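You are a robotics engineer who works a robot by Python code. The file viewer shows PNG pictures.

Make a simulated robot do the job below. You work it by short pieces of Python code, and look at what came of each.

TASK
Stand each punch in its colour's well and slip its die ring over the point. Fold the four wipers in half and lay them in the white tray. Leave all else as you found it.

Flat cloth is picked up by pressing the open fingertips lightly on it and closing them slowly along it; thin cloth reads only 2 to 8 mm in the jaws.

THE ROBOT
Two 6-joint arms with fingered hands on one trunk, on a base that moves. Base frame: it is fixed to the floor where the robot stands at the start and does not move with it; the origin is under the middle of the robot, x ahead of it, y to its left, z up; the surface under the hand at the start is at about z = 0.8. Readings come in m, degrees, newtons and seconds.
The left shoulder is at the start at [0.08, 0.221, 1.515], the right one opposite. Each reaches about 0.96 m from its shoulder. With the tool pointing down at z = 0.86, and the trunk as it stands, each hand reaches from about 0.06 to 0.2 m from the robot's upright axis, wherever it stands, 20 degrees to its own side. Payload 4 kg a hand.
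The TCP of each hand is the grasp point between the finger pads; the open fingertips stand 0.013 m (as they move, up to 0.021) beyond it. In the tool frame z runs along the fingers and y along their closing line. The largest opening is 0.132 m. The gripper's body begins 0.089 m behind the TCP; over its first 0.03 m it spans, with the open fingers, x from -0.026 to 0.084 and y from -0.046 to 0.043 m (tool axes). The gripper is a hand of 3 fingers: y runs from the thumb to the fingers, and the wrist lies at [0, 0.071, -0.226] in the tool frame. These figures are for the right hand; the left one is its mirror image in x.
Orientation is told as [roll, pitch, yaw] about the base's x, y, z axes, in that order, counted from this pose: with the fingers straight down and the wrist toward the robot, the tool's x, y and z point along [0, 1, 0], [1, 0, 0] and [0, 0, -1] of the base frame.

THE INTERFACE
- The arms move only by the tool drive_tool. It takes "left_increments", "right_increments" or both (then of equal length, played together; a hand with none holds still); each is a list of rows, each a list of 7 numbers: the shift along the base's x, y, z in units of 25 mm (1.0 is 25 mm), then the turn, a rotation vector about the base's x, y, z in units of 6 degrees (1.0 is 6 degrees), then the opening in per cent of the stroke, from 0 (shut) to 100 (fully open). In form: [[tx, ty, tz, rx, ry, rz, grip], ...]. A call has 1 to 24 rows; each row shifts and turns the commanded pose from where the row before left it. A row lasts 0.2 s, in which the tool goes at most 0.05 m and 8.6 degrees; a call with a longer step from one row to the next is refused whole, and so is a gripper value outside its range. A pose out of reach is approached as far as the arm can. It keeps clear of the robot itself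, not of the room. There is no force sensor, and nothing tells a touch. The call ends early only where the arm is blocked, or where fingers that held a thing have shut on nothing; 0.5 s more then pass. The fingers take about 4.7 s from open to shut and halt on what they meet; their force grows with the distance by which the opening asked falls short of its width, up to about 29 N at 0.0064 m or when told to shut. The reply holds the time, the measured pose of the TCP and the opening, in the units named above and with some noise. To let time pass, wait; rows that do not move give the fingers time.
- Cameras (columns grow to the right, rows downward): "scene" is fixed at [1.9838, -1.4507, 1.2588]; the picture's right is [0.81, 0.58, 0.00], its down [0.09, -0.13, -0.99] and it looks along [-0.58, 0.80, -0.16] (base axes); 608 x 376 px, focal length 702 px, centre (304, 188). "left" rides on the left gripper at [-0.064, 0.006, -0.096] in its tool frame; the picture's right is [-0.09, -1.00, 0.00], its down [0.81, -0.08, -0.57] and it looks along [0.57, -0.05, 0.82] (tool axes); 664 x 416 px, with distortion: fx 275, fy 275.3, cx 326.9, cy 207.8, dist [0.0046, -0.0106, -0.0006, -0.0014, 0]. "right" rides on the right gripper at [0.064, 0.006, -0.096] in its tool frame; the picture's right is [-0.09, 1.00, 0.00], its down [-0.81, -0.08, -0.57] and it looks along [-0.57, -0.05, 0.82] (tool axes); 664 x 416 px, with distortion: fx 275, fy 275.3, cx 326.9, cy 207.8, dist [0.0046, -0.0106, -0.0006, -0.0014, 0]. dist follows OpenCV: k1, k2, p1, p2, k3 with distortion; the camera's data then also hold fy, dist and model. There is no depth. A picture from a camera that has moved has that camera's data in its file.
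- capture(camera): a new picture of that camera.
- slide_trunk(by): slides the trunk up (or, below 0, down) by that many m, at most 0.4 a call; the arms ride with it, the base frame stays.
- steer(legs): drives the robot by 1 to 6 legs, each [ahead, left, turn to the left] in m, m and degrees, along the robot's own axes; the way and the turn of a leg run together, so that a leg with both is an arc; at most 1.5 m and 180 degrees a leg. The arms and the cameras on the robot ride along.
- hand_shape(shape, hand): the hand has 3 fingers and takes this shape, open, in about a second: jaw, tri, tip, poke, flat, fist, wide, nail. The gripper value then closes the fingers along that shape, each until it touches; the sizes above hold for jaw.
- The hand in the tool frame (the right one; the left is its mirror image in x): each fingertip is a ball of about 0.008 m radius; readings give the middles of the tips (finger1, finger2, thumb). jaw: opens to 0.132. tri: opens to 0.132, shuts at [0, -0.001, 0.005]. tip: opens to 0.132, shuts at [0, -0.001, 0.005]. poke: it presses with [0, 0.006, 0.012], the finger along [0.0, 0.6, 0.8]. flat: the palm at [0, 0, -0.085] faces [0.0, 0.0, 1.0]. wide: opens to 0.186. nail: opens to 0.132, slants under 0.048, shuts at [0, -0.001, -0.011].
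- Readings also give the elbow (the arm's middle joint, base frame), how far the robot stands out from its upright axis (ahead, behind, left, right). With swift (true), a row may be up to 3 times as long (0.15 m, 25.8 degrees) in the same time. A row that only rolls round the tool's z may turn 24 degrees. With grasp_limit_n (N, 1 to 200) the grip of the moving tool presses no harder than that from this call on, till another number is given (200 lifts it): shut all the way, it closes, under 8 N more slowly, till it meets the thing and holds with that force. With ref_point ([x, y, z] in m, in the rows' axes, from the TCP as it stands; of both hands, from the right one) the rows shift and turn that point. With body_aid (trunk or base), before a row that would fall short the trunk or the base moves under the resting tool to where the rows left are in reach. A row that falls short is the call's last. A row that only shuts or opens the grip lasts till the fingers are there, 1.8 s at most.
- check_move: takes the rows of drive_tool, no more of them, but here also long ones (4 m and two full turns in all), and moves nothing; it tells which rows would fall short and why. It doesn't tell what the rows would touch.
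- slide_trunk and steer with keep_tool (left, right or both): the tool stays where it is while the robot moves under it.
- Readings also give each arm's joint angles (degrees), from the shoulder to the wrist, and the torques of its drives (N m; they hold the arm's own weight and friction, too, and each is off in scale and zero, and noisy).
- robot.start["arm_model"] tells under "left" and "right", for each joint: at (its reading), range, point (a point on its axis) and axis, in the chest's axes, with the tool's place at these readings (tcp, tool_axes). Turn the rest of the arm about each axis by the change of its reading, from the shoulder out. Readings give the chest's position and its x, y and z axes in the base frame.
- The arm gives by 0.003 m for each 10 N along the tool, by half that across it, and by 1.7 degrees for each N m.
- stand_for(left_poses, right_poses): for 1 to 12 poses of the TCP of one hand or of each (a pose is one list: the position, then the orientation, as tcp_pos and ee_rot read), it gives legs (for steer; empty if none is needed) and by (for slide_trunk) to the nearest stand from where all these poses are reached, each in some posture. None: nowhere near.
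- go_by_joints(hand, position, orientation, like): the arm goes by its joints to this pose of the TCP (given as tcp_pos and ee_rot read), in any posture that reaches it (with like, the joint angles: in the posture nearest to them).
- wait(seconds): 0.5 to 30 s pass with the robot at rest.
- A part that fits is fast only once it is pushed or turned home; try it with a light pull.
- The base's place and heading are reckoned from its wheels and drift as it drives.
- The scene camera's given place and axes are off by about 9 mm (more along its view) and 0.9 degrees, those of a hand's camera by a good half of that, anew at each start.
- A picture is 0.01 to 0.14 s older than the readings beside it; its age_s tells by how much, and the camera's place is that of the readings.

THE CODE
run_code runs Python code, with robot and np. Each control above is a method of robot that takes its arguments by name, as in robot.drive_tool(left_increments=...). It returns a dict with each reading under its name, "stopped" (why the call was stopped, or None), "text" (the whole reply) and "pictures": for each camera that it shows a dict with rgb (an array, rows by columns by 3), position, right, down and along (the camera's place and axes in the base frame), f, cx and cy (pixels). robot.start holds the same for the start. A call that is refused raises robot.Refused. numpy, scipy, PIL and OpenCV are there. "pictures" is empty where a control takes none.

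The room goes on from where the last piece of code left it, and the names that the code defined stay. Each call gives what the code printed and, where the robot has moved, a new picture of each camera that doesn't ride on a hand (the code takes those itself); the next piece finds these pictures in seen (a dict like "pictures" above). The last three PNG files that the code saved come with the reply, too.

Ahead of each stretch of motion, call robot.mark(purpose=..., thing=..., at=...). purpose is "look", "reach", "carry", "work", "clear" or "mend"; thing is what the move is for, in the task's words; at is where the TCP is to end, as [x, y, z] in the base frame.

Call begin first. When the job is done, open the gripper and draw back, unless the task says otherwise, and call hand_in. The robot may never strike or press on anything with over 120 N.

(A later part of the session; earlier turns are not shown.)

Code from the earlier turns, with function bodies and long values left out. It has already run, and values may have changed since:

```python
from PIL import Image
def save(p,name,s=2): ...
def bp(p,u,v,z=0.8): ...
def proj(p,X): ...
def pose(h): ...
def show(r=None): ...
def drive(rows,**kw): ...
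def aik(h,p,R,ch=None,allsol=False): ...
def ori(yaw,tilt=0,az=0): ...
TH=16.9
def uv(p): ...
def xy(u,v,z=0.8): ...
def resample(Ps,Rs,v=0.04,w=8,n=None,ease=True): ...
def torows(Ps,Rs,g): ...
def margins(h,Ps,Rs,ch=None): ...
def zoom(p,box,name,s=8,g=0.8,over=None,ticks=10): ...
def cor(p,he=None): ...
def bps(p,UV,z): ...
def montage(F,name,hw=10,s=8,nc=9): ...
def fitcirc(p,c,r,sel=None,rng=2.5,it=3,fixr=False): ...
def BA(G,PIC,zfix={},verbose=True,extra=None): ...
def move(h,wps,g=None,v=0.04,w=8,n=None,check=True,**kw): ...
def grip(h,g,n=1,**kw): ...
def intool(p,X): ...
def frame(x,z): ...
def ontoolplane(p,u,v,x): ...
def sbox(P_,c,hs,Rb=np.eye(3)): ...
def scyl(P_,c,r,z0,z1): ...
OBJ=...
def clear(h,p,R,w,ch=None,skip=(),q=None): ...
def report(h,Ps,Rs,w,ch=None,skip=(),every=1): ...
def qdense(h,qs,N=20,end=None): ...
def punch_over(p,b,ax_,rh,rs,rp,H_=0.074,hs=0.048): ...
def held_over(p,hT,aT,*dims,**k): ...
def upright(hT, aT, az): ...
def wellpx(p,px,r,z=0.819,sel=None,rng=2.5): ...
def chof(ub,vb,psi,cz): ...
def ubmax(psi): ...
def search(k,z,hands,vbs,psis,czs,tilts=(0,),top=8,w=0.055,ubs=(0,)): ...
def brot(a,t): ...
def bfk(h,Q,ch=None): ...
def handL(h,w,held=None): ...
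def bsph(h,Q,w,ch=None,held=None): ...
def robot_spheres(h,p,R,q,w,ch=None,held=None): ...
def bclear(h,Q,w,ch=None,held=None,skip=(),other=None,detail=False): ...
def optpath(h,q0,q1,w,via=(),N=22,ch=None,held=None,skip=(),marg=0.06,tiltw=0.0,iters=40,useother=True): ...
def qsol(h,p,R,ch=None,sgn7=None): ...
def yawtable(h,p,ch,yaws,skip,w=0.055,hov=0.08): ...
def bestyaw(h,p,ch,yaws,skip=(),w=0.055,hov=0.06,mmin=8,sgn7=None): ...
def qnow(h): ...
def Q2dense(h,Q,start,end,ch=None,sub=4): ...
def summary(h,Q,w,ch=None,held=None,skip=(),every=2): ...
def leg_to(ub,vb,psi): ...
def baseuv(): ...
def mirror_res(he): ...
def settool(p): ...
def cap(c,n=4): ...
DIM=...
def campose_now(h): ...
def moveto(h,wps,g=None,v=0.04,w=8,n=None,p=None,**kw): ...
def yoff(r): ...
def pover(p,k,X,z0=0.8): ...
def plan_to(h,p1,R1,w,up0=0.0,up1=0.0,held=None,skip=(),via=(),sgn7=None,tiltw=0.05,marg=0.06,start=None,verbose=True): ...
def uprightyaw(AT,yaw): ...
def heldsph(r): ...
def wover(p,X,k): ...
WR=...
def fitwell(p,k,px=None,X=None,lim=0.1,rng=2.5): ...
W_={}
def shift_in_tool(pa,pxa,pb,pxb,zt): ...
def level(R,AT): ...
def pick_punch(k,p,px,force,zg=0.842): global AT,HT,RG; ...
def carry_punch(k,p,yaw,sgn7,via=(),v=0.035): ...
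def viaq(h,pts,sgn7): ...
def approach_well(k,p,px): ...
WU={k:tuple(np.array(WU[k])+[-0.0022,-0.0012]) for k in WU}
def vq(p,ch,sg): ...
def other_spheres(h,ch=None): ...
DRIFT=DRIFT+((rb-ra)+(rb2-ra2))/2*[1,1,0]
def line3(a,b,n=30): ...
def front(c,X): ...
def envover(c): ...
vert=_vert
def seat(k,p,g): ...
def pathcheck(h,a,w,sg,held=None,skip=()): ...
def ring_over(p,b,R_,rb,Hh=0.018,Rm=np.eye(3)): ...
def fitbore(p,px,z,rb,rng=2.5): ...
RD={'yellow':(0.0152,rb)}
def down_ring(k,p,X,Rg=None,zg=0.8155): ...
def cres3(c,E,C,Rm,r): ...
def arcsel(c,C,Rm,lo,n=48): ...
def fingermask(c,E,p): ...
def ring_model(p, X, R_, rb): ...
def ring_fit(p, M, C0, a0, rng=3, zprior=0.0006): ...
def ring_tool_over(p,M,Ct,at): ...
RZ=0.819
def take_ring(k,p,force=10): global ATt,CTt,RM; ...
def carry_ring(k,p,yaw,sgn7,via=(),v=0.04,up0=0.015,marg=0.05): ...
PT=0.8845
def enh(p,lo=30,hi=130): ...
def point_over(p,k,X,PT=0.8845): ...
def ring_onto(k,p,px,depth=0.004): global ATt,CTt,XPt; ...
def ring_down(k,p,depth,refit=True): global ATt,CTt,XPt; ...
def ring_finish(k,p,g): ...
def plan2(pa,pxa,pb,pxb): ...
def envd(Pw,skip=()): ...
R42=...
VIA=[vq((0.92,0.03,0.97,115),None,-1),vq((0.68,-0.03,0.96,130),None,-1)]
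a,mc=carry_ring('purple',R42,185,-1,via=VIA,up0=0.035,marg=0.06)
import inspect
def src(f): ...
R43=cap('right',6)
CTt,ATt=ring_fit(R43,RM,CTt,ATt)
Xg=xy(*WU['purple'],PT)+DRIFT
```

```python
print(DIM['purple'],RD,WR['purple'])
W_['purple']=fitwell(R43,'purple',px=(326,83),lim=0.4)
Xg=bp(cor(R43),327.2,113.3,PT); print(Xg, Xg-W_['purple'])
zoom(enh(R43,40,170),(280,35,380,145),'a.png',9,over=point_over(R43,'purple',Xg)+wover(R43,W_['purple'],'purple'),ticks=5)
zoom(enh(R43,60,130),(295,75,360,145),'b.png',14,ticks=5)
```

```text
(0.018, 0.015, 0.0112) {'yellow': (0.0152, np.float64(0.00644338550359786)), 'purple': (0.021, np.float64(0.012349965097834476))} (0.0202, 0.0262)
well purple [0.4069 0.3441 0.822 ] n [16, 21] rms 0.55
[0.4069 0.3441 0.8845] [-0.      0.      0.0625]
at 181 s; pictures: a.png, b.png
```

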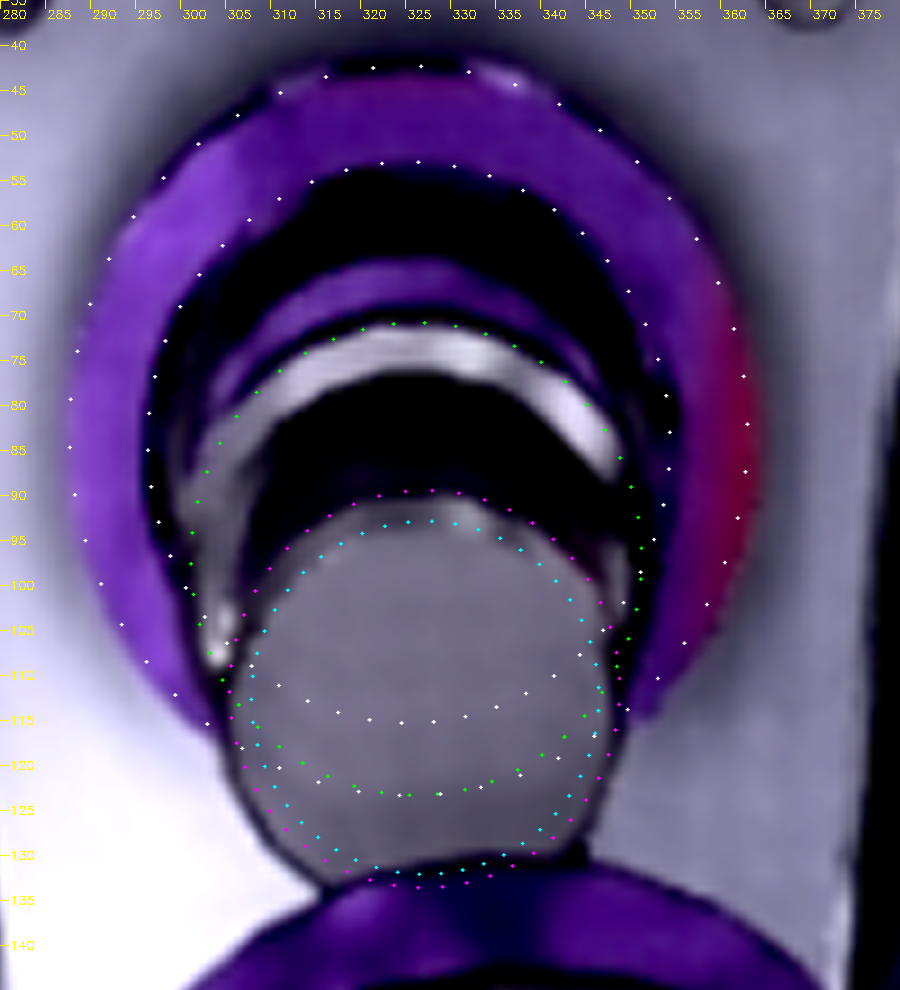

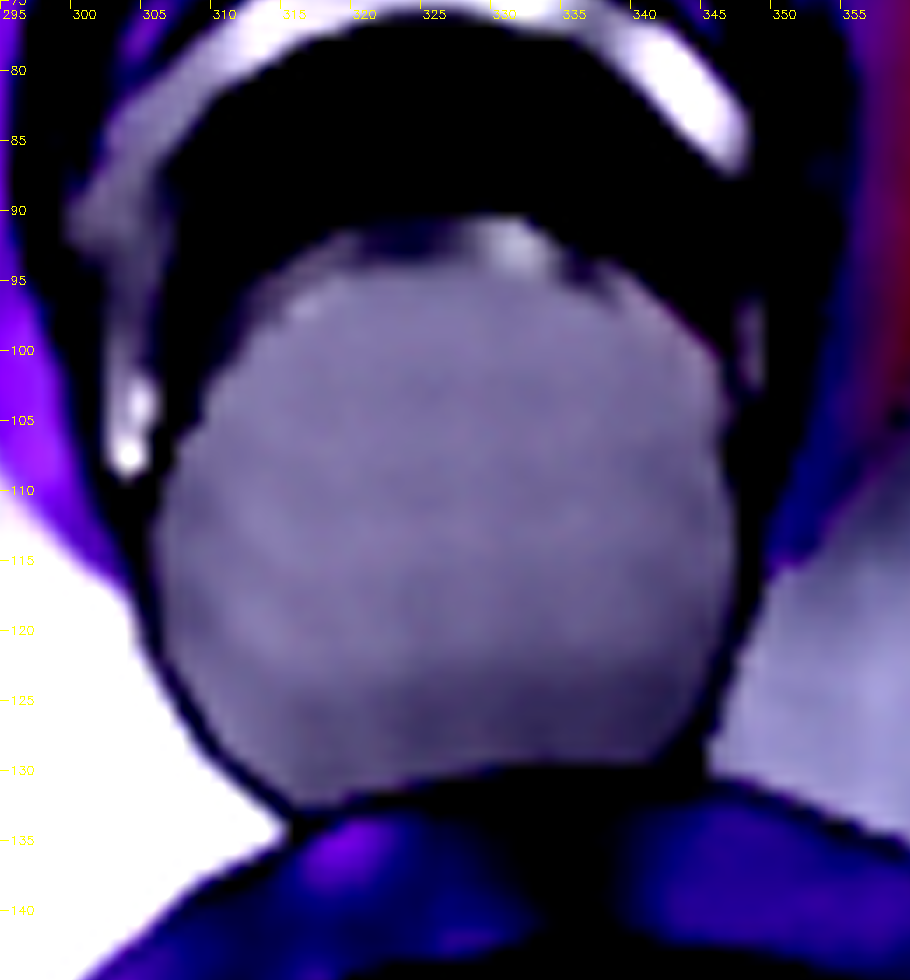

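```python
def ring_finish(k,p,g,depth=0.0243):
    p1=ring_down(k,p,depth,refit=False); a_=zoom(p1,(270,100,400,260),None,6)
    robot.mark(purpose='clear',thing=k+' die ring',at=p1['tcp'].tolist())
    grip(p['cam'],g); show(); p2=cap(p['cam'],6)
    X,r=fitbore(p2,proj(cor(p2),XPt-[0,0,0.0075]),PT-0.0075,RD[k][1]); print('bore - point',X-XPt)
    b_=zoom(p2,(270,100,400,260),None,6,over=point_over(p2,k,XPt)[:1]+ring_over(p2,XPt-[0,0,0.0256],*RD[k]))
    Image.fromarray(np.hstack([a_,b_])).save('a.png'); OBJ['p_'+k][2]=RD[k][0]; return p2
p=ring_onto('purple',R43,(326.7,114.0)); show()
```

```text
ring in tool [-0.      0.0018 -0.0038] [-0.0094  0.0154 -0.9998] n [48, 19, 11, 15] rms 0.25
ring bottom - point top [-0.0002 -0.0001  0.0037] axis [-0.0047 -0.0153  0.9999]
t 182.0 stopped None base [0.2159, 0.321, 43.7] chest z 1.5145
  left [-0.3361, 0.9021, 0.995] [18.7, -8.4, 56.9] w 0.0787 q [92.5, 21.9, 0.0, 80.6, -34.5, -92.0, -75.8]
  right [0.4069, 0.3438, 0.9022] [-1.1, -0.3, -157.9] w 0.0352 q [-86.8, -39.9, 0.0, 123.7, -37.9, -96.0, -71.0]
at 182 s; pictures: scene, a.png
```

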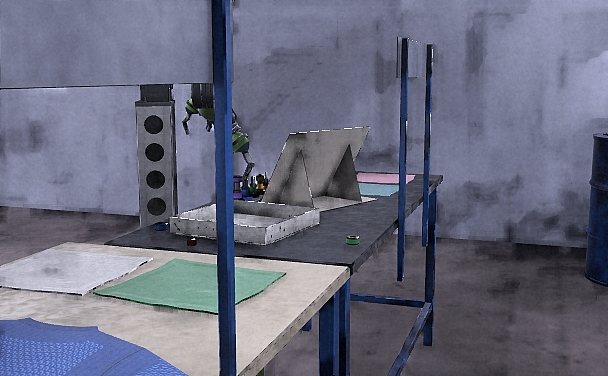

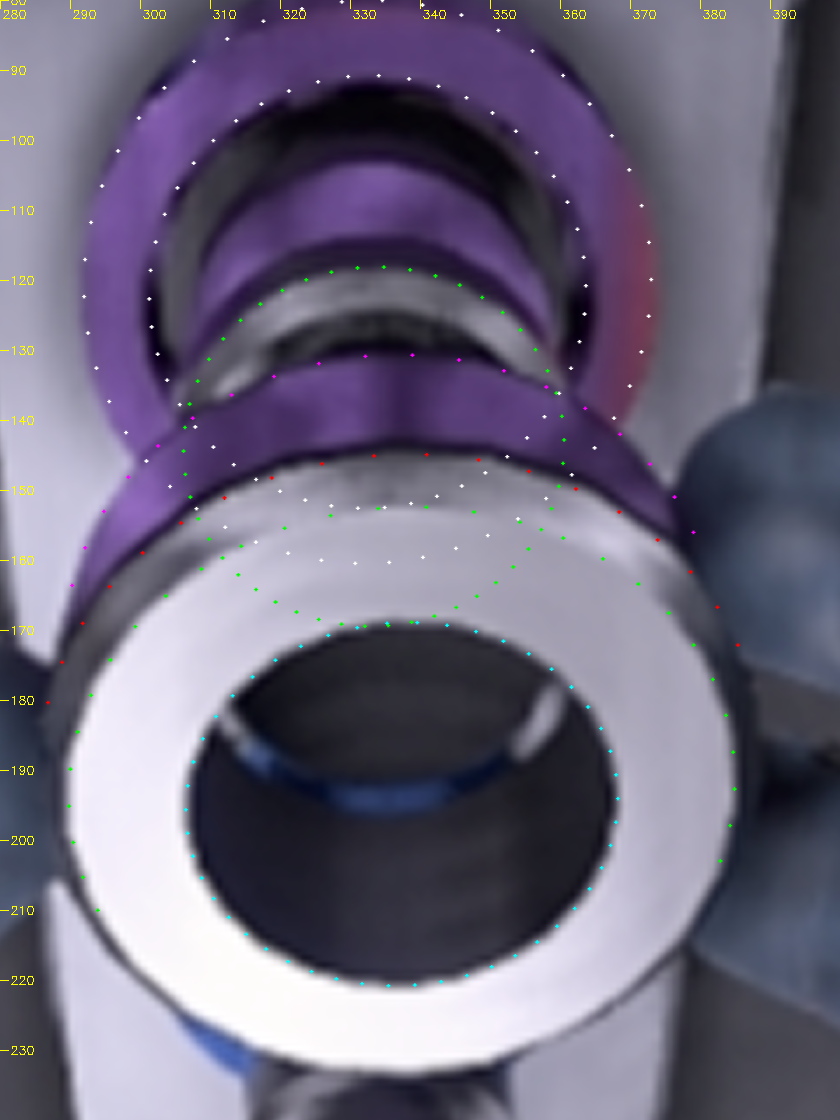

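```python
p=ring_down('purple',p,0.008); show()
```

```text
well purple [0.4069 0.3443 0.822 ] n [20, 23] rms 0.56
shift [-0.0001  0.0003  0.    ]
[[0.0119, 0.0259, 0.0055], [-0.0125, 0.0253, 0.0053], [-0.0005, -0.0264, 0.0039]]
ring in tool [ 0.      0.0018 -0.0038] [-0.0126  0.0115 -0.9999] n [43, 19, 12, 17] rms 0.34
ring bottom - point top [-0.0003 -0.     -0.0082] axis [-0.0021 -0.011   0.9999]
t 183.5 stopped None base [0.2159, 0.321, 43.7] chest z 1.5145
  left [-0.3361, 0.9021, 0.995] [18.7, -8.4, 56.9] w 0.0787 q [92.5, 21.9, 0.0, 80.6, -34.5, -92.0, -75.8]
  right [0.4067, 0.3442, 0.8904] [-1.2, -0.3, -157.9] w 0.0352 q [-86.8, -39.4, 0.0, 121.5, -37.8, -94.6, -69.9]
at 183 s; pictures: scene, a.png
```

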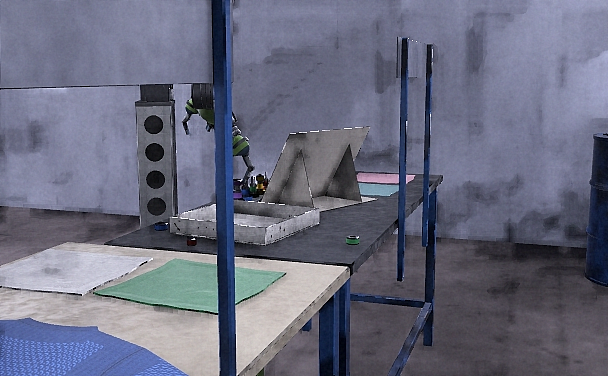

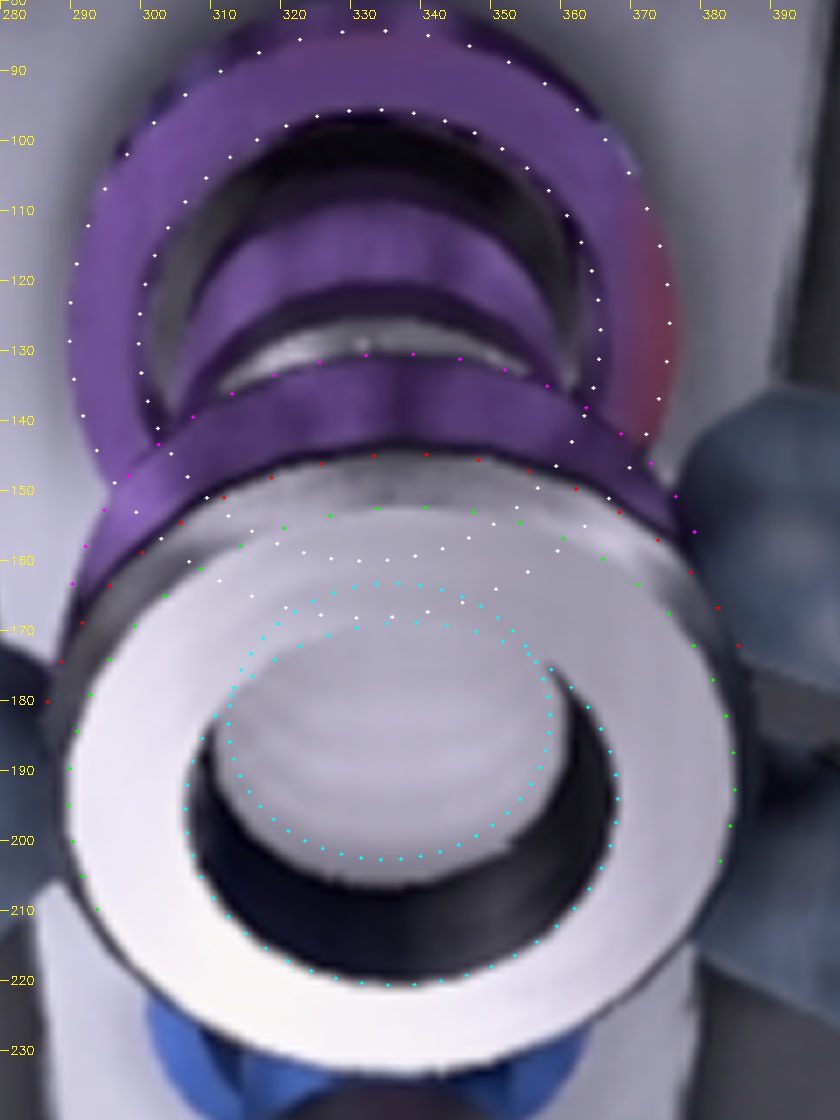

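```python
R44=ring_finish('purple',p,45)
```

```text
[[0.0119, 0.0259, 0.0055], [-0.0119, 0.0252, 0.005], [-0.0005, -0.0264, 0.0039]]
ring in tool [-0.0001  0.0016 -0.0039] [-0.0508  0.0059 -0.9987] n [29, 18, 12, 14] rms 0.34
ring bottom - point top [ 0.0001 -0.0009 -0.0231] axis [-0.011   0.0267  0.9996]
t 185.9 stopped None base [0.2159, 0.321, 43.7] chest z 1.5145
  left [-0.3362, 0.9021, 0.995] [18.7, -8.4, 56.9] w 0.0787 q [92.5, 21.9, 0.0, 80.6, -34.5, -92.0, -75.8]
  right [0.4071, 0.3439, 0.8741] [-1.2, -0.3, -157.9] w 0.0587 q [-86.6, -38.8, 0.0, 118.5, -37.7, -92.6, -68.6]
bore [0.4062 0.3462 0.877 ] 0.01282 31 0.36
bore - point [-0.0008  0.0014 -0.0075]
at 186 s; pictures: scene, a.png
```

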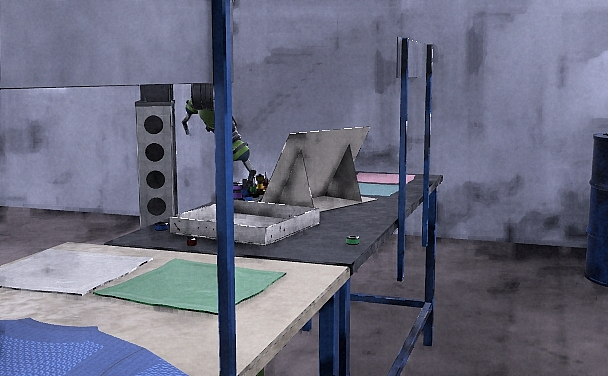

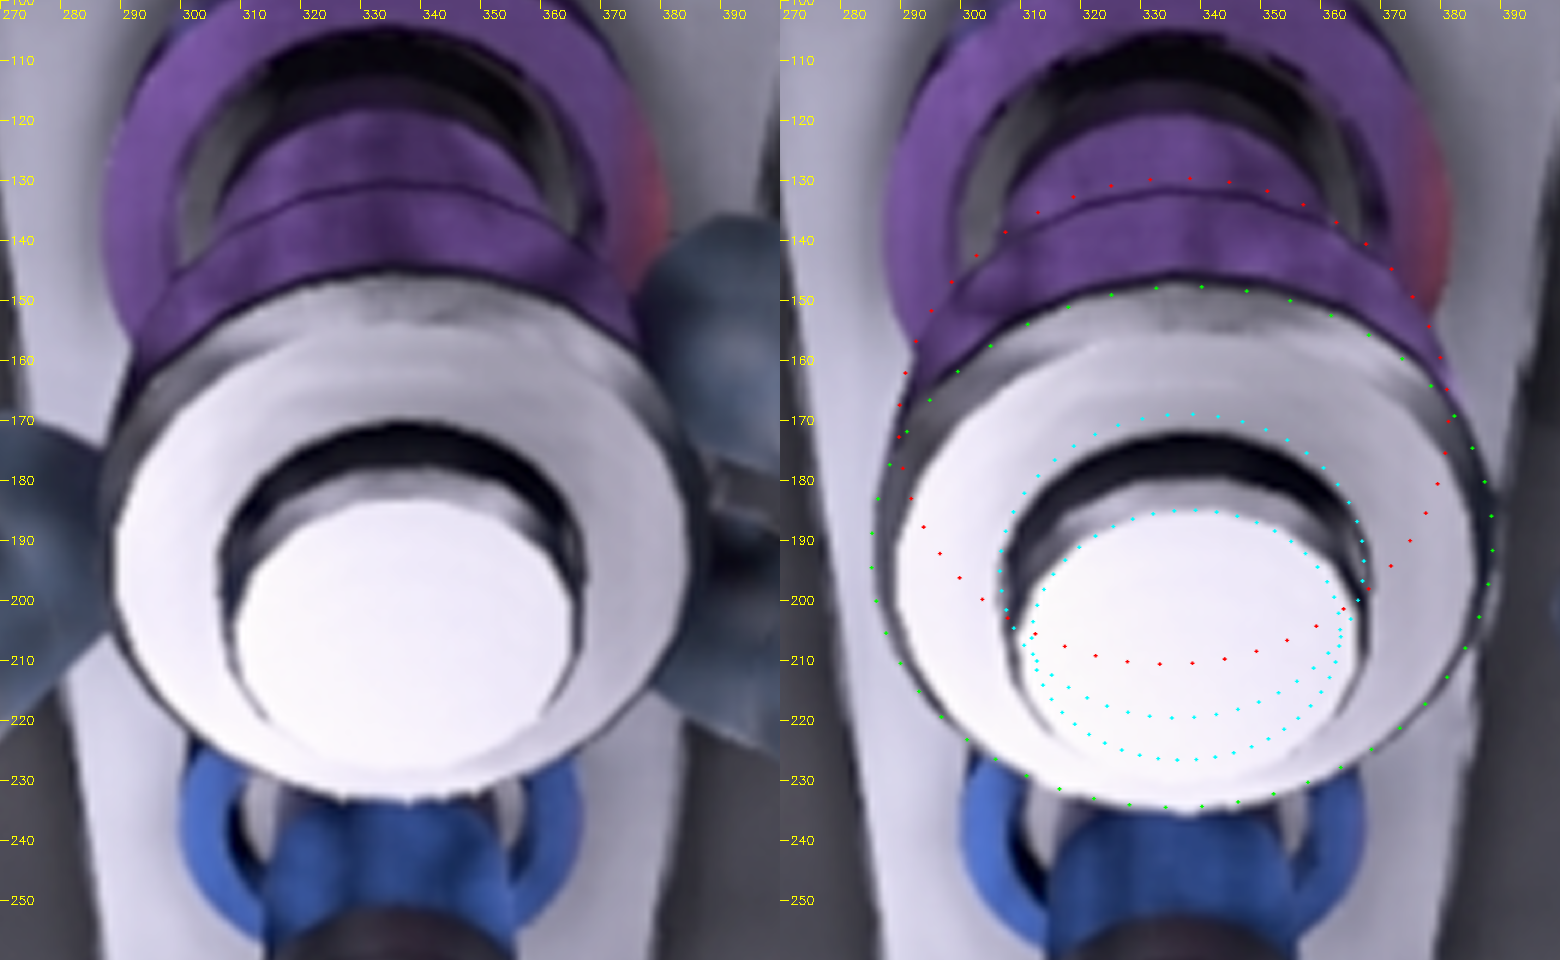

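```python
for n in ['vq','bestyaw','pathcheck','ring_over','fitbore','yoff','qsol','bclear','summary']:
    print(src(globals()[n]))
print({k:np.round(v,3).tolist() for k,v in OBJ.items()})
for yw in range(90,190,10):
    print(yw, vq((1.008,-0.184,0.8155,yw),None,-1), vq((1.008,-0.184,0.8655,yw),None,-1))
```

```text
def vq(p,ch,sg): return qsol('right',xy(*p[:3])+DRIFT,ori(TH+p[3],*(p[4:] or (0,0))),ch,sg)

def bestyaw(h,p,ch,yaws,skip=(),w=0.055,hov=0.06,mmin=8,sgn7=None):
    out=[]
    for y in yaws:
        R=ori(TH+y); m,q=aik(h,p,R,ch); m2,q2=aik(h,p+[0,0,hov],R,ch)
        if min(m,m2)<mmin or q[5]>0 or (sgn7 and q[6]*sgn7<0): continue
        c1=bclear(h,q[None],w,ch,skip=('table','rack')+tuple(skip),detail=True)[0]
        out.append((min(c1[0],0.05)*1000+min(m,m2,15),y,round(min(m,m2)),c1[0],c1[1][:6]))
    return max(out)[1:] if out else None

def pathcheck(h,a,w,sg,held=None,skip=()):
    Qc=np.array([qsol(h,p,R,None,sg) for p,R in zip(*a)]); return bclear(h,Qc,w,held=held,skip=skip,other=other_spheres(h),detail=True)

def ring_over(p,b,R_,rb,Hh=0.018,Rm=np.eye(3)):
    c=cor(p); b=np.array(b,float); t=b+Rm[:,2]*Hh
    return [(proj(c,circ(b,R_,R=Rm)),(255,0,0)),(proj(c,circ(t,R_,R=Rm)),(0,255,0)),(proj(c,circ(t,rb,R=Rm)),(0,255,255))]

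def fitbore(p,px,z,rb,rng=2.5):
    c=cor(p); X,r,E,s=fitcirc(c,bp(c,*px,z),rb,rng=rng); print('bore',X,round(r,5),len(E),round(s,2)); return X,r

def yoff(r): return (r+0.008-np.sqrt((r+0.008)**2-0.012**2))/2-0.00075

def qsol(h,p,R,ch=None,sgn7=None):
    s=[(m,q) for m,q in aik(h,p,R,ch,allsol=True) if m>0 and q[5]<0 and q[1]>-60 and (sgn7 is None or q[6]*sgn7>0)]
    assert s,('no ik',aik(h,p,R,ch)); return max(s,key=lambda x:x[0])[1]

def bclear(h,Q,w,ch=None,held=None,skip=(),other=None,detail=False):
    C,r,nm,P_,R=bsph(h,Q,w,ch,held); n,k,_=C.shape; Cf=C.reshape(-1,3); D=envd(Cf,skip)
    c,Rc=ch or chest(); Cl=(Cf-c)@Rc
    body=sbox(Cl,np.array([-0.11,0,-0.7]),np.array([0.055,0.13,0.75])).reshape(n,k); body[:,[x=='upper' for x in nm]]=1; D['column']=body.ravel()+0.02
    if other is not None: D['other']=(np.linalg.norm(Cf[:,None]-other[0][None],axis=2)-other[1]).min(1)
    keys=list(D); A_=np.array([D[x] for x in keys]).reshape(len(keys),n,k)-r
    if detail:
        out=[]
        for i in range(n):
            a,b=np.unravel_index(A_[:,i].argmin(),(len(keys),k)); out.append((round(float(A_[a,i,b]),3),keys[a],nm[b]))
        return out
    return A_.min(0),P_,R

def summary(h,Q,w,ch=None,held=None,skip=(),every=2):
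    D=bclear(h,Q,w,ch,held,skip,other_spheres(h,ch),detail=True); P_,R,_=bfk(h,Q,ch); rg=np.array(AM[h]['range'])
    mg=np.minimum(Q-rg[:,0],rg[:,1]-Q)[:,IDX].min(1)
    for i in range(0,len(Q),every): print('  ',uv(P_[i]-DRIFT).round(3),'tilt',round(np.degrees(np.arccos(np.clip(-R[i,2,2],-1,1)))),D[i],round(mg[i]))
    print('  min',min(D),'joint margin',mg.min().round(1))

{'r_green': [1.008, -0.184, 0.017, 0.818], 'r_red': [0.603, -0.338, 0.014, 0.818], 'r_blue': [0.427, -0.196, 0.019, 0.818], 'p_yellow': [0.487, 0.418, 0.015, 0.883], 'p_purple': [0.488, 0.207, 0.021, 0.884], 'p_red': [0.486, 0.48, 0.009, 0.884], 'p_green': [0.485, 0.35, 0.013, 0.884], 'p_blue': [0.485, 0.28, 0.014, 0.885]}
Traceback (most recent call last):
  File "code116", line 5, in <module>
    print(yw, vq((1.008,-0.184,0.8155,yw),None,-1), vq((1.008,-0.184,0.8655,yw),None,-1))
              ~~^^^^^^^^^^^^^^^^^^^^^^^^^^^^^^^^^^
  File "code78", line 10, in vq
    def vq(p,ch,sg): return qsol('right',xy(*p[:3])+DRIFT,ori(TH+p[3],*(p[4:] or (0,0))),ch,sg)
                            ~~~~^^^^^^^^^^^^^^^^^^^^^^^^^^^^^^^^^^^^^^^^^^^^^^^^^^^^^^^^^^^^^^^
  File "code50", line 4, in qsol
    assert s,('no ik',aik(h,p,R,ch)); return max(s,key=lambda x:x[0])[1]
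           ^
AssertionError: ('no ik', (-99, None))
at 186 s; pictures: none, as the robot has not moved
```

```python
for yw in range(60,220,10):
    o=[]
    for z in (0.8155,0.8655):
        m,q=aik('right',xy(1.008,-0.184,z)+DRIFT,ori(TH+yw),None)
        o.append((round(m),None if q is None else q.round(0).tolist()))
    print(yw,o)
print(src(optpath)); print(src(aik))
```

```text
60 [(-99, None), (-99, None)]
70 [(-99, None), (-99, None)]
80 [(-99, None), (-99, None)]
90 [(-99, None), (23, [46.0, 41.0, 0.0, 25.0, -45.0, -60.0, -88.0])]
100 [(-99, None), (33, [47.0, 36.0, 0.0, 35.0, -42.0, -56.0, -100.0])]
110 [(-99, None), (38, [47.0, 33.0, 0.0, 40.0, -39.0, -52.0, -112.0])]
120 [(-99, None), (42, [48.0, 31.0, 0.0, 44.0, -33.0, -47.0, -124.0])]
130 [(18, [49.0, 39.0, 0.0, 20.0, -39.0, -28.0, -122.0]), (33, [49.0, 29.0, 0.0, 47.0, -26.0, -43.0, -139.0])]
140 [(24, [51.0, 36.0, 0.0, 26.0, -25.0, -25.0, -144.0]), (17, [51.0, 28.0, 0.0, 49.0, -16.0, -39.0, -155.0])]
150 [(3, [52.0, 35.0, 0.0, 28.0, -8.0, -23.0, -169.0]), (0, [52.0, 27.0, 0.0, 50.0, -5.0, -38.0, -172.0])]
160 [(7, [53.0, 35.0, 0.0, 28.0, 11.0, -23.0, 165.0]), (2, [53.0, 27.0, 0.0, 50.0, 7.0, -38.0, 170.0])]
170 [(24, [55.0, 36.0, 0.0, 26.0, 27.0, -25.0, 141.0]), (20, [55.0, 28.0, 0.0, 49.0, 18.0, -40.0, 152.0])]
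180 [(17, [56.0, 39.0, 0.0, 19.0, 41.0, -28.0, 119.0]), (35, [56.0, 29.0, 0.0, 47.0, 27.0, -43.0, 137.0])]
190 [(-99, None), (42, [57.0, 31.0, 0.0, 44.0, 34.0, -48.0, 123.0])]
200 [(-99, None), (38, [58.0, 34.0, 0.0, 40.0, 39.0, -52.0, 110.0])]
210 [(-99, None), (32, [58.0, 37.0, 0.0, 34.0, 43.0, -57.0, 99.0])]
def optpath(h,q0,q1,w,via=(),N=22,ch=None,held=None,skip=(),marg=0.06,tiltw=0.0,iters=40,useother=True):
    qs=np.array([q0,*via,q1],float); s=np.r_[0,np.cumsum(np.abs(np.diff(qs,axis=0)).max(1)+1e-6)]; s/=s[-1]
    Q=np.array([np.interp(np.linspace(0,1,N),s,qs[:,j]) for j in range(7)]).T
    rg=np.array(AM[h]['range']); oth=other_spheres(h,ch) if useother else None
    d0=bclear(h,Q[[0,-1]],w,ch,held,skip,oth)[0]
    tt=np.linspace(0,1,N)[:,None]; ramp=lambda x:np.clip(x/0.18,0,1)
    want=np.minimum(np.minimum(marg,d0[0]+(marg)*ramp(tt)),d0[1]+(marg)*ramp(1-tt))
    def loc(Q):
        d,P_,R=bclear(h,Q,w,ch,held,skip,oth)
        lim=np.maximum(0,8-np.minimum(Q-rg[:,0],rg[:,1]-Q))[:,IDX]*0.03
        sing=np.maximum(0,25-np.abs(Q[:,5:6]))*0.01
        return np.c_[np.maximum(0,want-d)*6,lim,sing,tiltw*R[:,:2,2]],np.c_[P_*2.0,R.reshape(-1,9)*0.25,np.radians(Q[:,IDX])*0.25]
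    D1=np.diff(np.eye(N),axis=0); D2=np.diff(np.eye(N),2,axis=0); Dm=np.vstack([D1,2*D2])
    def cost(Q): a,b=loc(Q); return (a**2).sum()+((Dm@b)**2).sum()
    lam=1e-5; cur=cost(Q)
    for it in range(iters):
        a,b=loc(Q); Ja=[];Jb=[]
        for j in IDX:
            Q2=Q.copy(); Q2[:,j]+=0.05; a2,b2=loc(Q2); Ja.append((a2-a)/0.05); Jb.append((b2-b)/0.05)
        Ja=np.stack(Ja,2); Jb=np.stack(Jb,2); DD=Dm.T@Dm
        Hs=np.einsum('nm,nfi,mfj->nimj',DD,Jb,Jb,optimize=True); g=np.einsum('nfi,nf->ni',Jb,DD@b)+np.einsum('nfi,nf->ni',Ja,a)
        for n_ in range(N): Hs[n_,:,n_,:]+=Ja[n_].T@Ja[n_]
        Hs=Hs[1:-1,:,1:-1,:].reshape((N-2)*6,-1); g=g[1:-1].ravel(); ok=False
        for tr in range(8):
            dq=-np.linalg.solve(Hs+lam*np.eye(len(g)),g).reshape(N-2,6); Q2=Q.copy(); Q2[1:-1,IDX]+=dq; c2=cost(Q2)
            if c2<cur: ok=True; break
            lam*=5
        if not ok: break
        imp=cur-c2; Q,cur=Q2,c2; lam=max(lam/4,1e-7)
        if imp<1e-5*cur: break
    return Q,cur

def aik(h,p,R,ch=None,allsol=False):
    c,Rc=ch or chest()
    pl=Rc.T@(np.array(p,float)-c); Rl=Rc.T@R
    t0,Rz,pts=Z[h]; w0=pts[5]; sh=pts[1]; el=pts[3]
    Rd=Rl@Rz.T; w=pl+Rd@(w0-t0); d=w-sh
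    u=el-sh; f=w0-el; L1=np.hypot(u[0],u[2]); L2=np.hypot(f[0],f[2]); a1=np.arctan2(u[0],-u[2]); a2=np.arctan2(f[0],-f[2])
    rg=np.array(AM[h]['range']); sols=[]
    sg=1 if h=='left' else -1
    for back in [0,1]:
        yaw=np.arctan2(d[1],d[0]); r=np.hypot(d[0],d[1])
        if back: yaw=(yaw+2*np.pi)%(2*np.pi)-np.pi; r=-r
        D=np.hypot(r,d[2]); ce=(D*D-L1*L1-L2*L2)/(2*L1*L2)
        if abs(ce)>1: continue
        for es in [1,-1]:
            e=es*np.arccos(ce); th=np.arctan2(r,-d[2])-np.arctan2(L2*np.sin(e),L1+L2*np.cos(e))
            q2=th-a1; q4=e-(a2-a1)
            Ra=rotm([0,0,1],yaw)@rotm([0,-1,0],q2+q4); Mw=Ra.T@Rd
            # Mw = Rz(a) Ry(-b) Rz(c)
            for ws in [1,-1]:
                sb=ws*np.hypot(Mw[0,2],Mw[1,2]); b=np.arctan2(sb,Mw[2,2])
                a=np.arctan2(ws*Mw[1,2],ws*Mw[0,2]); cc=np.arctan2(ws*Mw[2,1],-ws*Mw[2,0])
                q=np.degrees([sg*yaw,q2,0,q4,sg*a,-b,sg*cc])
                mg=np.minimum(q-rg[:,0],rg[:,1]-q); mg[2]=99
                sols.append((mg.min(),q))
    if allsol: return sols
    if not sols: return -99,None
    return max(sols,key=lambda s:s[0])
at 186 s; pictures: none, as the robot has not moved
```

```python
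RD['green']=(0.017,0.0085)
Rg=ori(TH+138); hov=xy(1.008,-0.184,0.8655)+DRIFT
D=plan_to('right',hov,Rg,0.06,up0=0.03,up1=0.02,sgn7=-1,start=(R44['tcp'],R44['R']),marg=0.06,tiltw=0.03)
a=resample(*D,v=0.045,w=8); pc=pathcheck('right',a,0.06,-1); print(len(a[0]),pc)
print(np.round([uv(p-DRIFT) for p in a[0]],3))
rows=torows(*a,45)
print(robot.check_move(right_increments=rows[:24])['text'][:500])
```

```text
[0.489 0.206 0.904] tilt 1 (0.015, 'p_purple', 'tip') 21
   [0.521 0.266 1.013] tilt 5 (0.058, 'gusset0', 'fing') 9
   [0.612 0.278 1.082] tilt 12 (0.079, 'gusset0', 'tip') 8
   [0.719 0.232 1.131] tilt 15 (0.06, 'board', 'tip') 8
   [0.816 0.142 1.125] tilt 14 (0.064, 'board', 'tip') 15
   [0.894 0.037 1.053] tilt 11 (0.079, 'board', 'fore') 17
   [ 0.96  -0.074  0.965] tilt 7 (0.076, 'board', 'fore') 18
   [ 1.009 -0.182  0.885] tilt 0 (0.057, 'r_green', 'tip') 19
  min (0.015, 'p_purple', 'tip') joint margin 7.6
25 [(0.006, 'p_purple', 'tip'), (0.008, 'p_purple', 'tip'), (0.037, 'p_purple', 'tip'), (0.054, 'gusset0', 'knuck'), (0.055, 'gusset0', 'fing'), (0.054, 'gusset0', 'tip'), (0.062, 'gusset0', 'tip'), (0.079, 'gusset0', 'tip'), (0.067, 'board', 'tip'), (0.055, 'board', 'tip'), (0.066, 'board', 'tip'), (0.056, 'board', 'tip'), (0.057, 'board', 'tip'), (0.069, 'board', 'tip'), (0.086, 'board', 'fing'), (0.093, 'board', 'fore'), (0.081, 'board', 'fore'), (0.073, 'board', 'fore'), (0.07, 'board', 'fore'), (0.072, 'board', 'fore'), (0.078, 'board', 'fore'), (0.089, 'board', 'fore'), (0.079, 'r_green', 'tip'), (0.058, 'r_green', 'tip'), (0.038, 'r_green', 'tip')]
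[[ 0.489  0.206  0.874]
 [ 0.489  0.206  0.896]
 [ 0.494  0.224  0.935]
 [ 0.503  0.245  0.972]
 [ 0.519  0.264  1.009]
 [ 0.545  0.276  1.041]
 [ 0.581  0.28   1.065]
 [ 0.62   0.276  1.086]
 [ 0.658  0.265  1.106]
 [ 0.694  0.247  1.123]
 [ 0.729  0.224  1.135]
 [ 0.762  0.196  1.14 ]
 [ 0.793  0.165  1.136]
 [ 0.82   0.134  1.122]
 [ 0.845  0.104  1.103]
 [ 0.868  0.073  1.081]
 [ 0.889  0.042  1.058]
 [ 0.909  0.011  1.034]
 [ 0.928 -0.02   1.01 ]
 [ 0.946 -0.051  0.985]
 [ 0.963 -0.083  0.96 ]
 [ 0.979 -0.115  0.935]
 [ 0.994 -0.148  0.911]
 [ 1.007 -0.182  0.887]
 [ 1.008 -0.184  0.866]]
every row is in reach
right fingertips at the last pose, as now bent (base frame): [[0.978, 0.127, 0.86], [0.988, 0.148, 0.86], [1.051, 0.106, 0.861]]
at 186 s; pictures: scene
```

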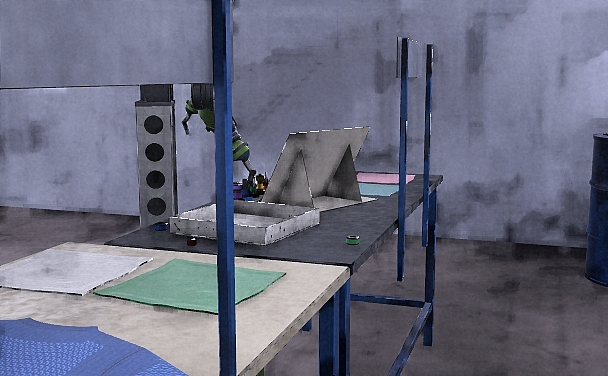

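```python
def tryvia(h,hov,Rg,w,vias,sg,start,**kw):
    out=[]
    for vv in vias:
        try:
            via=[vq(v,None,sg) for v in vv]
            D=plan_to(h,hov,Rg,w,sgn7=sg,start=start,via=via,verbose=False,**kw)
            a=resample(*D,v=0.045,w=8); pc=pathcheck(h,a,w,sg,held=kw.get('held')); P_=np.array([uv(p-DRIFT) for p in a[0]])
            print(vv,len(a[0]),'len',np.linalg.norm(np.diff(P_,axis=0),axis=1).sum().round(2),'zmax',P_[:,2].max().round(2),min(pc[3:-2]),'margin',margins(h,*a).min().round(1)); out.append(a)
        except AssertionError as e: print(vv,'fail'); out.append(None)
    return out
O=tryvia('right',hov,Rg,0.06,[[(0.55,0.10,0.95,170),(0.75,-0.08,0.95,150)],[(0.53,0.12,0.95,190),(0.65,-0.03,0.95,150)],[(0.58,0.08,0.95,150),(0.75,-0.08,0.95,140)],[(0.5,0.1,0.95,185),(0.6,0.0,0.95,150)]],-1,(R44['tcp'],R44['R']),up0=0.03,up1=0.02,marg=0.05,tiltw=0.03)
```

```text
[(0.55, 0.1, 0.95, 170), (0.75, -0.08, 0.95, 150)] fail
[(0.53, 0.12, 0.95, 190), (0.65, -0.03, 0.95, 150)] fail
[(0.58, 0.08, 0.95, 150), (0.75, -0.08, 0.95, 140)] 20 len 0.76 zmax 1.03 (0.041, 'column', 'elbow') margin 9.8
[(0.5, 0.1, 0.95, 185), (0.6, 0.0, 0.95, 150)] fail
at 186 s; pictures: none, as the robot has not moved
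```

```python
a=O[2]; print(pathcheck('right',a,0.06,-1)); print(np.round([uv(p-DRIFT) for p in a[0]],3))
print(np.round([qsol('right',p,R,None,-1) for p,R in zip(*a)]))
rows=torows(*a,42)
print(robot.check_move(right_increments=rows[:24])['text'][:500])
```

```text
[(0.006, 'p_purple', 'tip'), (0.007, 'p_purple', 'tip'), (0.028, 'p_purple', 'tip'), (0.051, 'p_purple', 'tip'), (0.049, 'board', 'knuck'), (0.048, 'board', 'knuck'), (0.053, 'board', 'knuck'), (0.05, 'board', 'palm'), (0.049, 'board', 'palm'), (0.041, 'column', 'elbow'), (0.059, 'column', 'elbow'), (0.08, 'board', 'fore'), (0.076, 'board', 'fore'), (0.076, 'board', 'fore'), (0.077, 'board', 'fore'), (0.08, 'board', 'fore'), (0.089, 'board', 'fore'), (0.07, 'r_green', 'tip'), (0.057, 'r_green', 'tip'), (0.038, 'r_green', 'tip')]
[[ 0.489  0.206  0.874]
 [ 0.489  0.206  0.896]
 [ 0.508  0.187  0.925]
 [ 0.531  0.16   0.949]
 [ 0.554  0.133  0.97 ]
 [ 0.578  0.106  0.99 ]
 [ 0.607  0.08   1.007]
 [ 0.639  0.055  1.021]
 [ 0.673  0.031  1.029]
 [ 0.709  0.009  1.027]
 [ 0.745 -0.012  1.017]
 [ 0.779 -0.032  1.003]
 [ 0.813 -0.053  0.988]
 [ 0.846 -0.074  0.971]
 [ 0.879 -0.095  0.953]
 [ 0.911 -0.116  0.936]
 [ 0.943 -0.138  0.919]
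 [ 0.975 -0.16   0.902]
 [ 1.007 -0.183  0.886]
 [ 1.008 -0.184  0.866]]
[[ -83.  -39.    0.  118.  -39.  -90.  -71.]
 [ -83.  -40.    0.  122.  -39.  -93.  -73.]
 [ -74.  -42.    0.  128.  -38.  -96.  -81.]
 [ -62.  -43.    0.  132.  -39.  -97.  -91.]
 [ -49.  -43.    0.  135.  -42.  -98. -102.]
 [ -36.  -42.    0.  137.  -45.  -98. -112.]
 [ -22.  -38.    0.  137.  -49.  -97. -123.]
 [ -10.  -33.    0.  136.  -52.  -95. -133.]
 [   0.  -28.    0.  133.  -53.  -93. -141.]
 [   9.  -21.    0.  128.  -52.  -91. -146.]
 [  17.  -16.    0.  123.  -50.  -87. -149.]
 [  23.  -11.    0.  117.  -47.  -83. -150.]
 [  28.   -6.    0.  111.  -43.  -79. -151.]
 [  33.   -2.    0.  104.  -39.  -75. -152.]
 [  37.    3.    0.   97.  -35.  -70. -152.]
 [  41.    8.    0.   89.  -31.  -65. -152.]
 [  44.   13.    0.   79.  -27.  -59. -152.]
 [  47.   19.    0.   68.  -22.  -53. -153.]
 [  50.   27.    0.   55.  -17.  -44. -153.]
 [  50.   28.    0.   49.  -19.  -40. -151.]]
every row is in reach
right fingertips at the last pose, as now bent (base frame): [[0.978, 0.127, 0.86], [0.988, 0.148, 0.86], [1.051, 0.106, 0.861]]
at 186 s; pictures: scene
```

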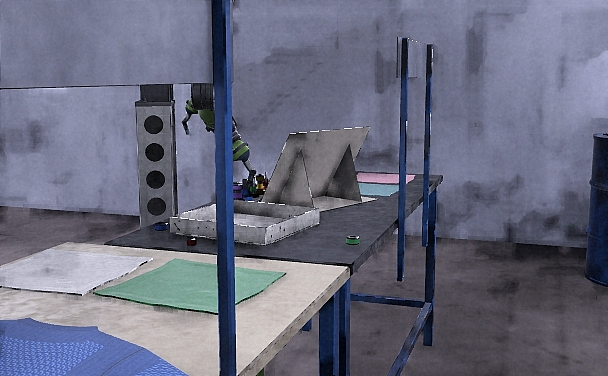

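```python
Ps=list(a[0]); Rs=list(a[1]); Ps=[Ps[0],Ps[0]+[0,0,0.012],Ps[0]+[0,0,0.030]]+Ps[2:]; Rs=[Rs[0],Rs[0],Rs[1]]+Rs[2:]
Ps[3]=Ps[3]+[0,0,0.004]
robot.mark(purpose='reach',thing='green die ring',at=(xy(1.008,-0.184,0.8155)+DRIFT).tolist())
drive({'right':torows(Ps,Rs,45)}); show()
R45=cap('right',6)
Xg=xy(1.008,-0.184,0.801)+DRIFT
zoom(R45,(260,30,420,190),'a.png',6,over=ring_over(R45,Xg,*RD['green'])); save(R45,'b.png'); print(proj(cor(R45),Xg+[0,0,0.018]))
```

```text
t 190.6 stopped None base [0.2159, 0.321, 43.7] chest z 1.5145
  left [-0.3351, 0.9022, 0.9955] [18.7, -8.4, 56.9] w 0.0787 q [92.5, 21.9, 0.0, 80.6, -34.5, -92.0, -75.8]
  right [1.0171, 0.1215, 0.865] [0.2, 0.0, 155.1] w 0.0589 q [51.0, 27.1, 0.0, 51.1, -17.5, -40.9, -153.0]
[331.9429 147.5199]
at 191 s; pictures: scene, a.png, b.png
```

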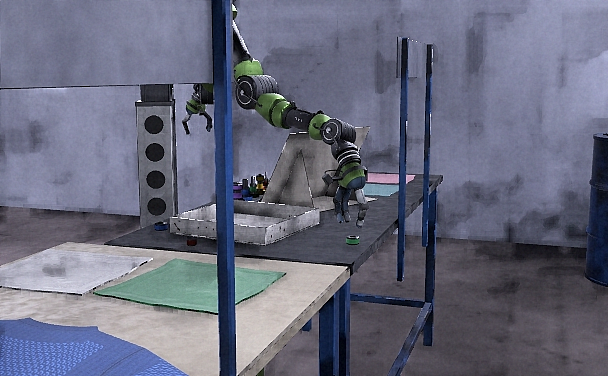

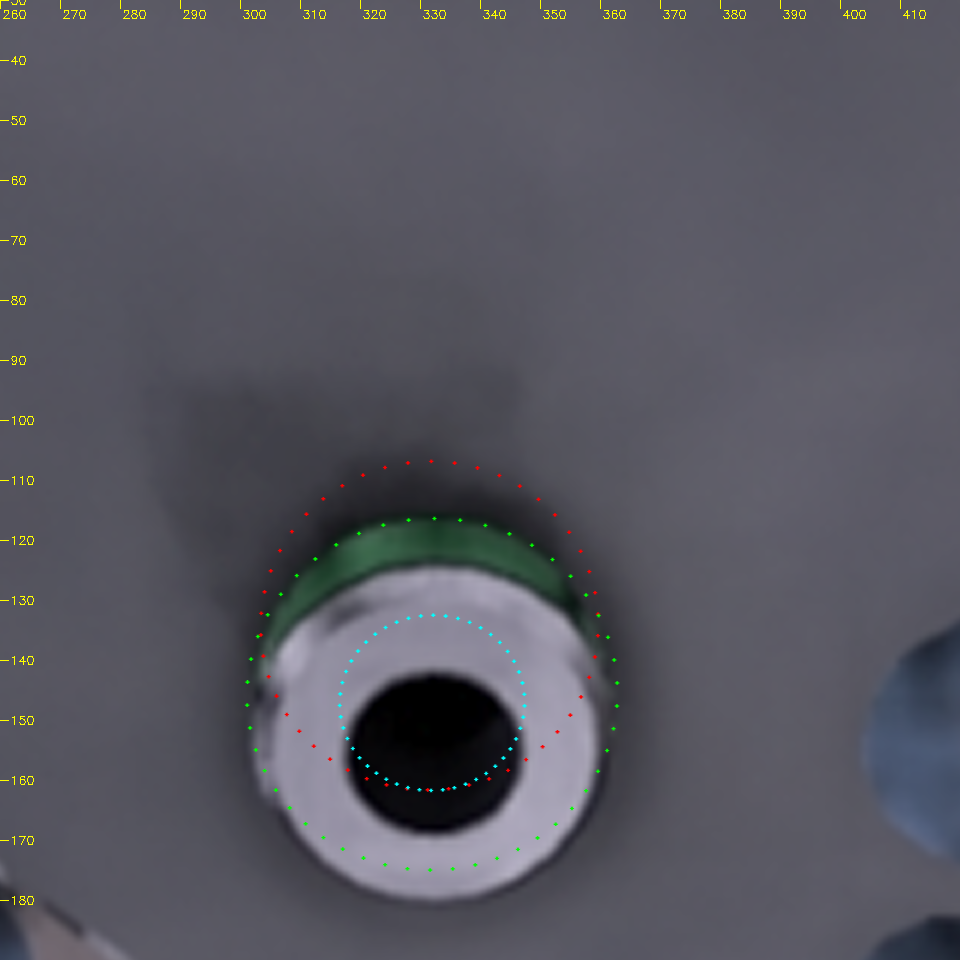

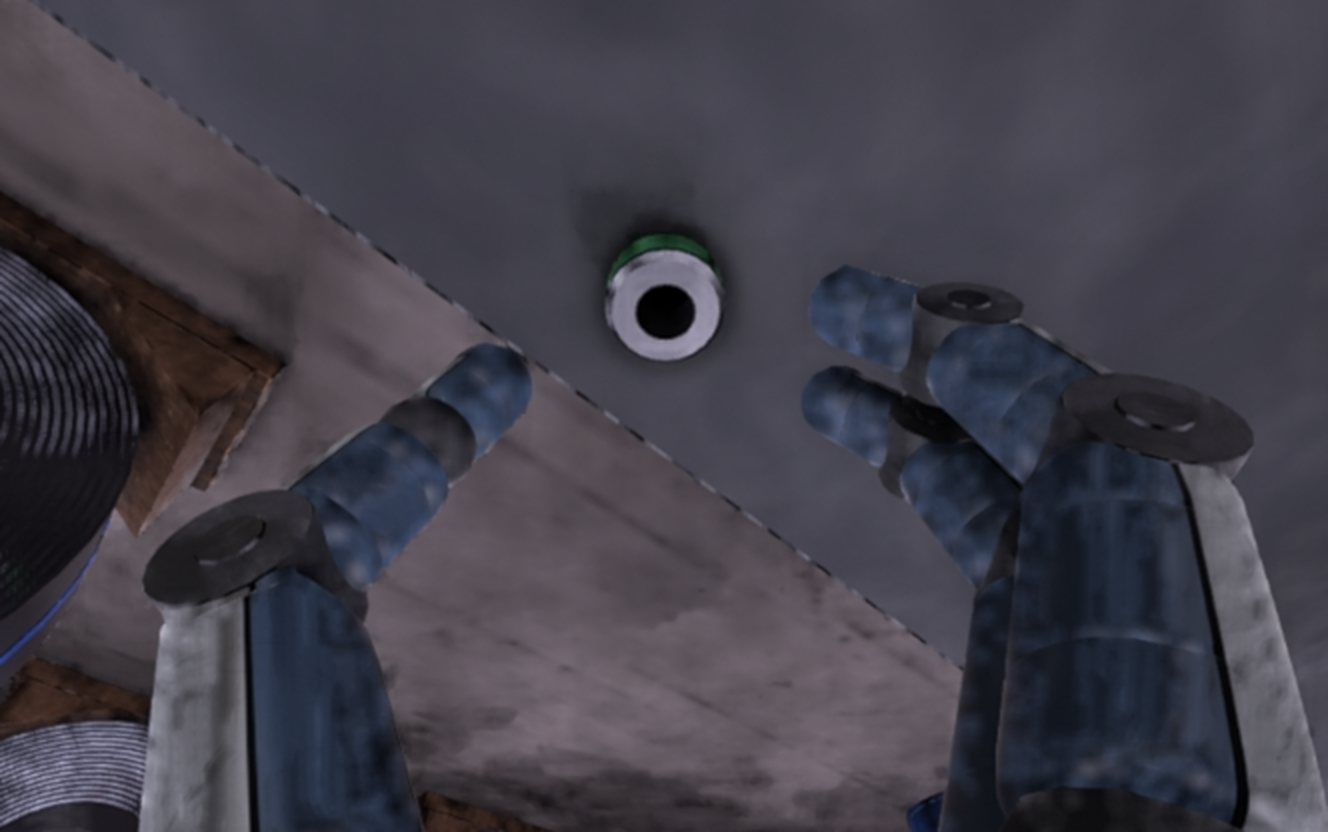

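```python
X,rb=fitbore(R45,(332.5,155.5),RZ,0.0083); print(uv(X-DRIFT), DIM)
RD['green']=(0.0169,rb)
zoom(R45,(280,100,390,200),'a.png',8,over=ring_over(R45,X-[0,0,0.018],*RD['green']))
print(aik('right',np.r_[X[:2],0.8155],vert(R45['R'])))
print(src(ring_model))
```

```text
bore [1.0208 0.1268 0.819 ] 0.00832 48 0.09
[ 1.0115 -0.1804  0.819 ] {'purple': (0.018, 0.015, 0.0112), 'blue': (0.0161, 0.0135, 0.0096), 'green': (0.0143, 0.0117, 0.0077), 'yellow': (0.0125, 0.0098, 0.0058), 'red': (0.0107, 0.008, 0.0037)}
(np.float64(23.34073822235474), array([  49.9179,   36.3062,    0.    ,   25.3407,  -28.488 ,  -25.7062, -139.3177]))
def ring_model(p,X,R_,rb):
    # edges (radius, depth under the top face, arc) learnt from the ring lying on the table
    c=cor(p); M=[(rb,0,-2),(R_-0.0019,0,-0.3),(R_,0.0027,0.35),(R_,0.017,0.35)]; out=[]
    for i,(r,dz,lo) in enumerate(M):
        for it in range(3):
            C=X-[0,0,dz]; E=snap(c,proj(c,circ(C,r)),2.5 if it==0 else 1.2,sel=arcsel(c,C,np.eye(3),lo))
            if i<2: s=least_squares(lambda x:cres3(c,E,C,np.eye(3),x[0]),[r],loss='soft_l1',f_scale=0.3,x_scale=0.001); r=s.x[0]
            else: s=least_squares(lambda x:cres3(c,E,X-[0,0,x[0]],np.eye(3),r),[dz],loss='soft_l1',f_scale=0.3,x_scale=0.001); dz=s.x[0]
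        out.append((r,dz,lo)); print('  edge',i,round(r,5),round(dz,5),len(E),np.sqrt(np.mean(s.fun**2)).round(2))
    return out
at 191 s; pictures: a.png
```

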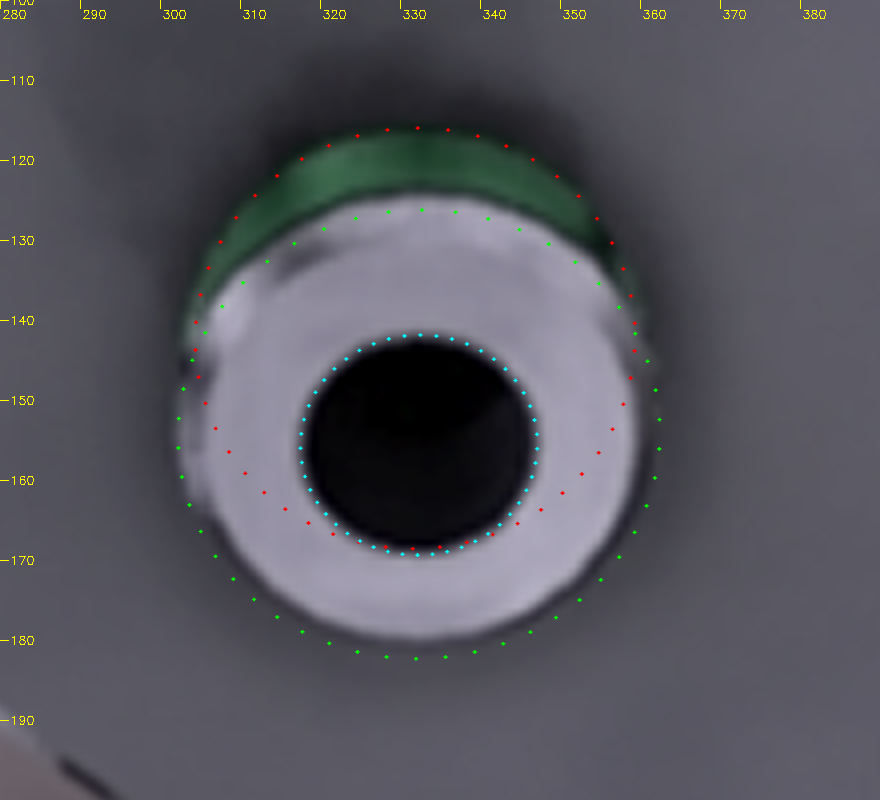

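```python
RD['green']=(0.0171,rb)
OBJ['r_green'][:2]=uv(X-DRIFT)[:2].tolist()
R46=down_ring('green',R45,X); show()
zoom(R46,(230,100,440,270),'a.png',5,over=ring_over(R46,X-[0,0,0.018],*RD['green']))
```

```text
[(0.134, 'tray', 'knuck')]
tcp err [ 0.0004  0.0001 -0.0003]
t 192.4 stopped None base [0.2159, 0.321, 43.7] chest z 1.5145
  left [-0.335, 0.9019, 0.9957] [18.7, -8.4, 56.9] w 0.0787 q [92.6, 21.9, 0.0, 80.6, -34.4, -92.0, -75.9]
  right [1.02, 0.1258, 0.815] [0.2, -0.1, 155.1] w 0.0589 q [50.5, 34.7, 0.0, 28.8, -25.9, -27.4, -142.6]
at 192 s; pictures: scene, a.png
```

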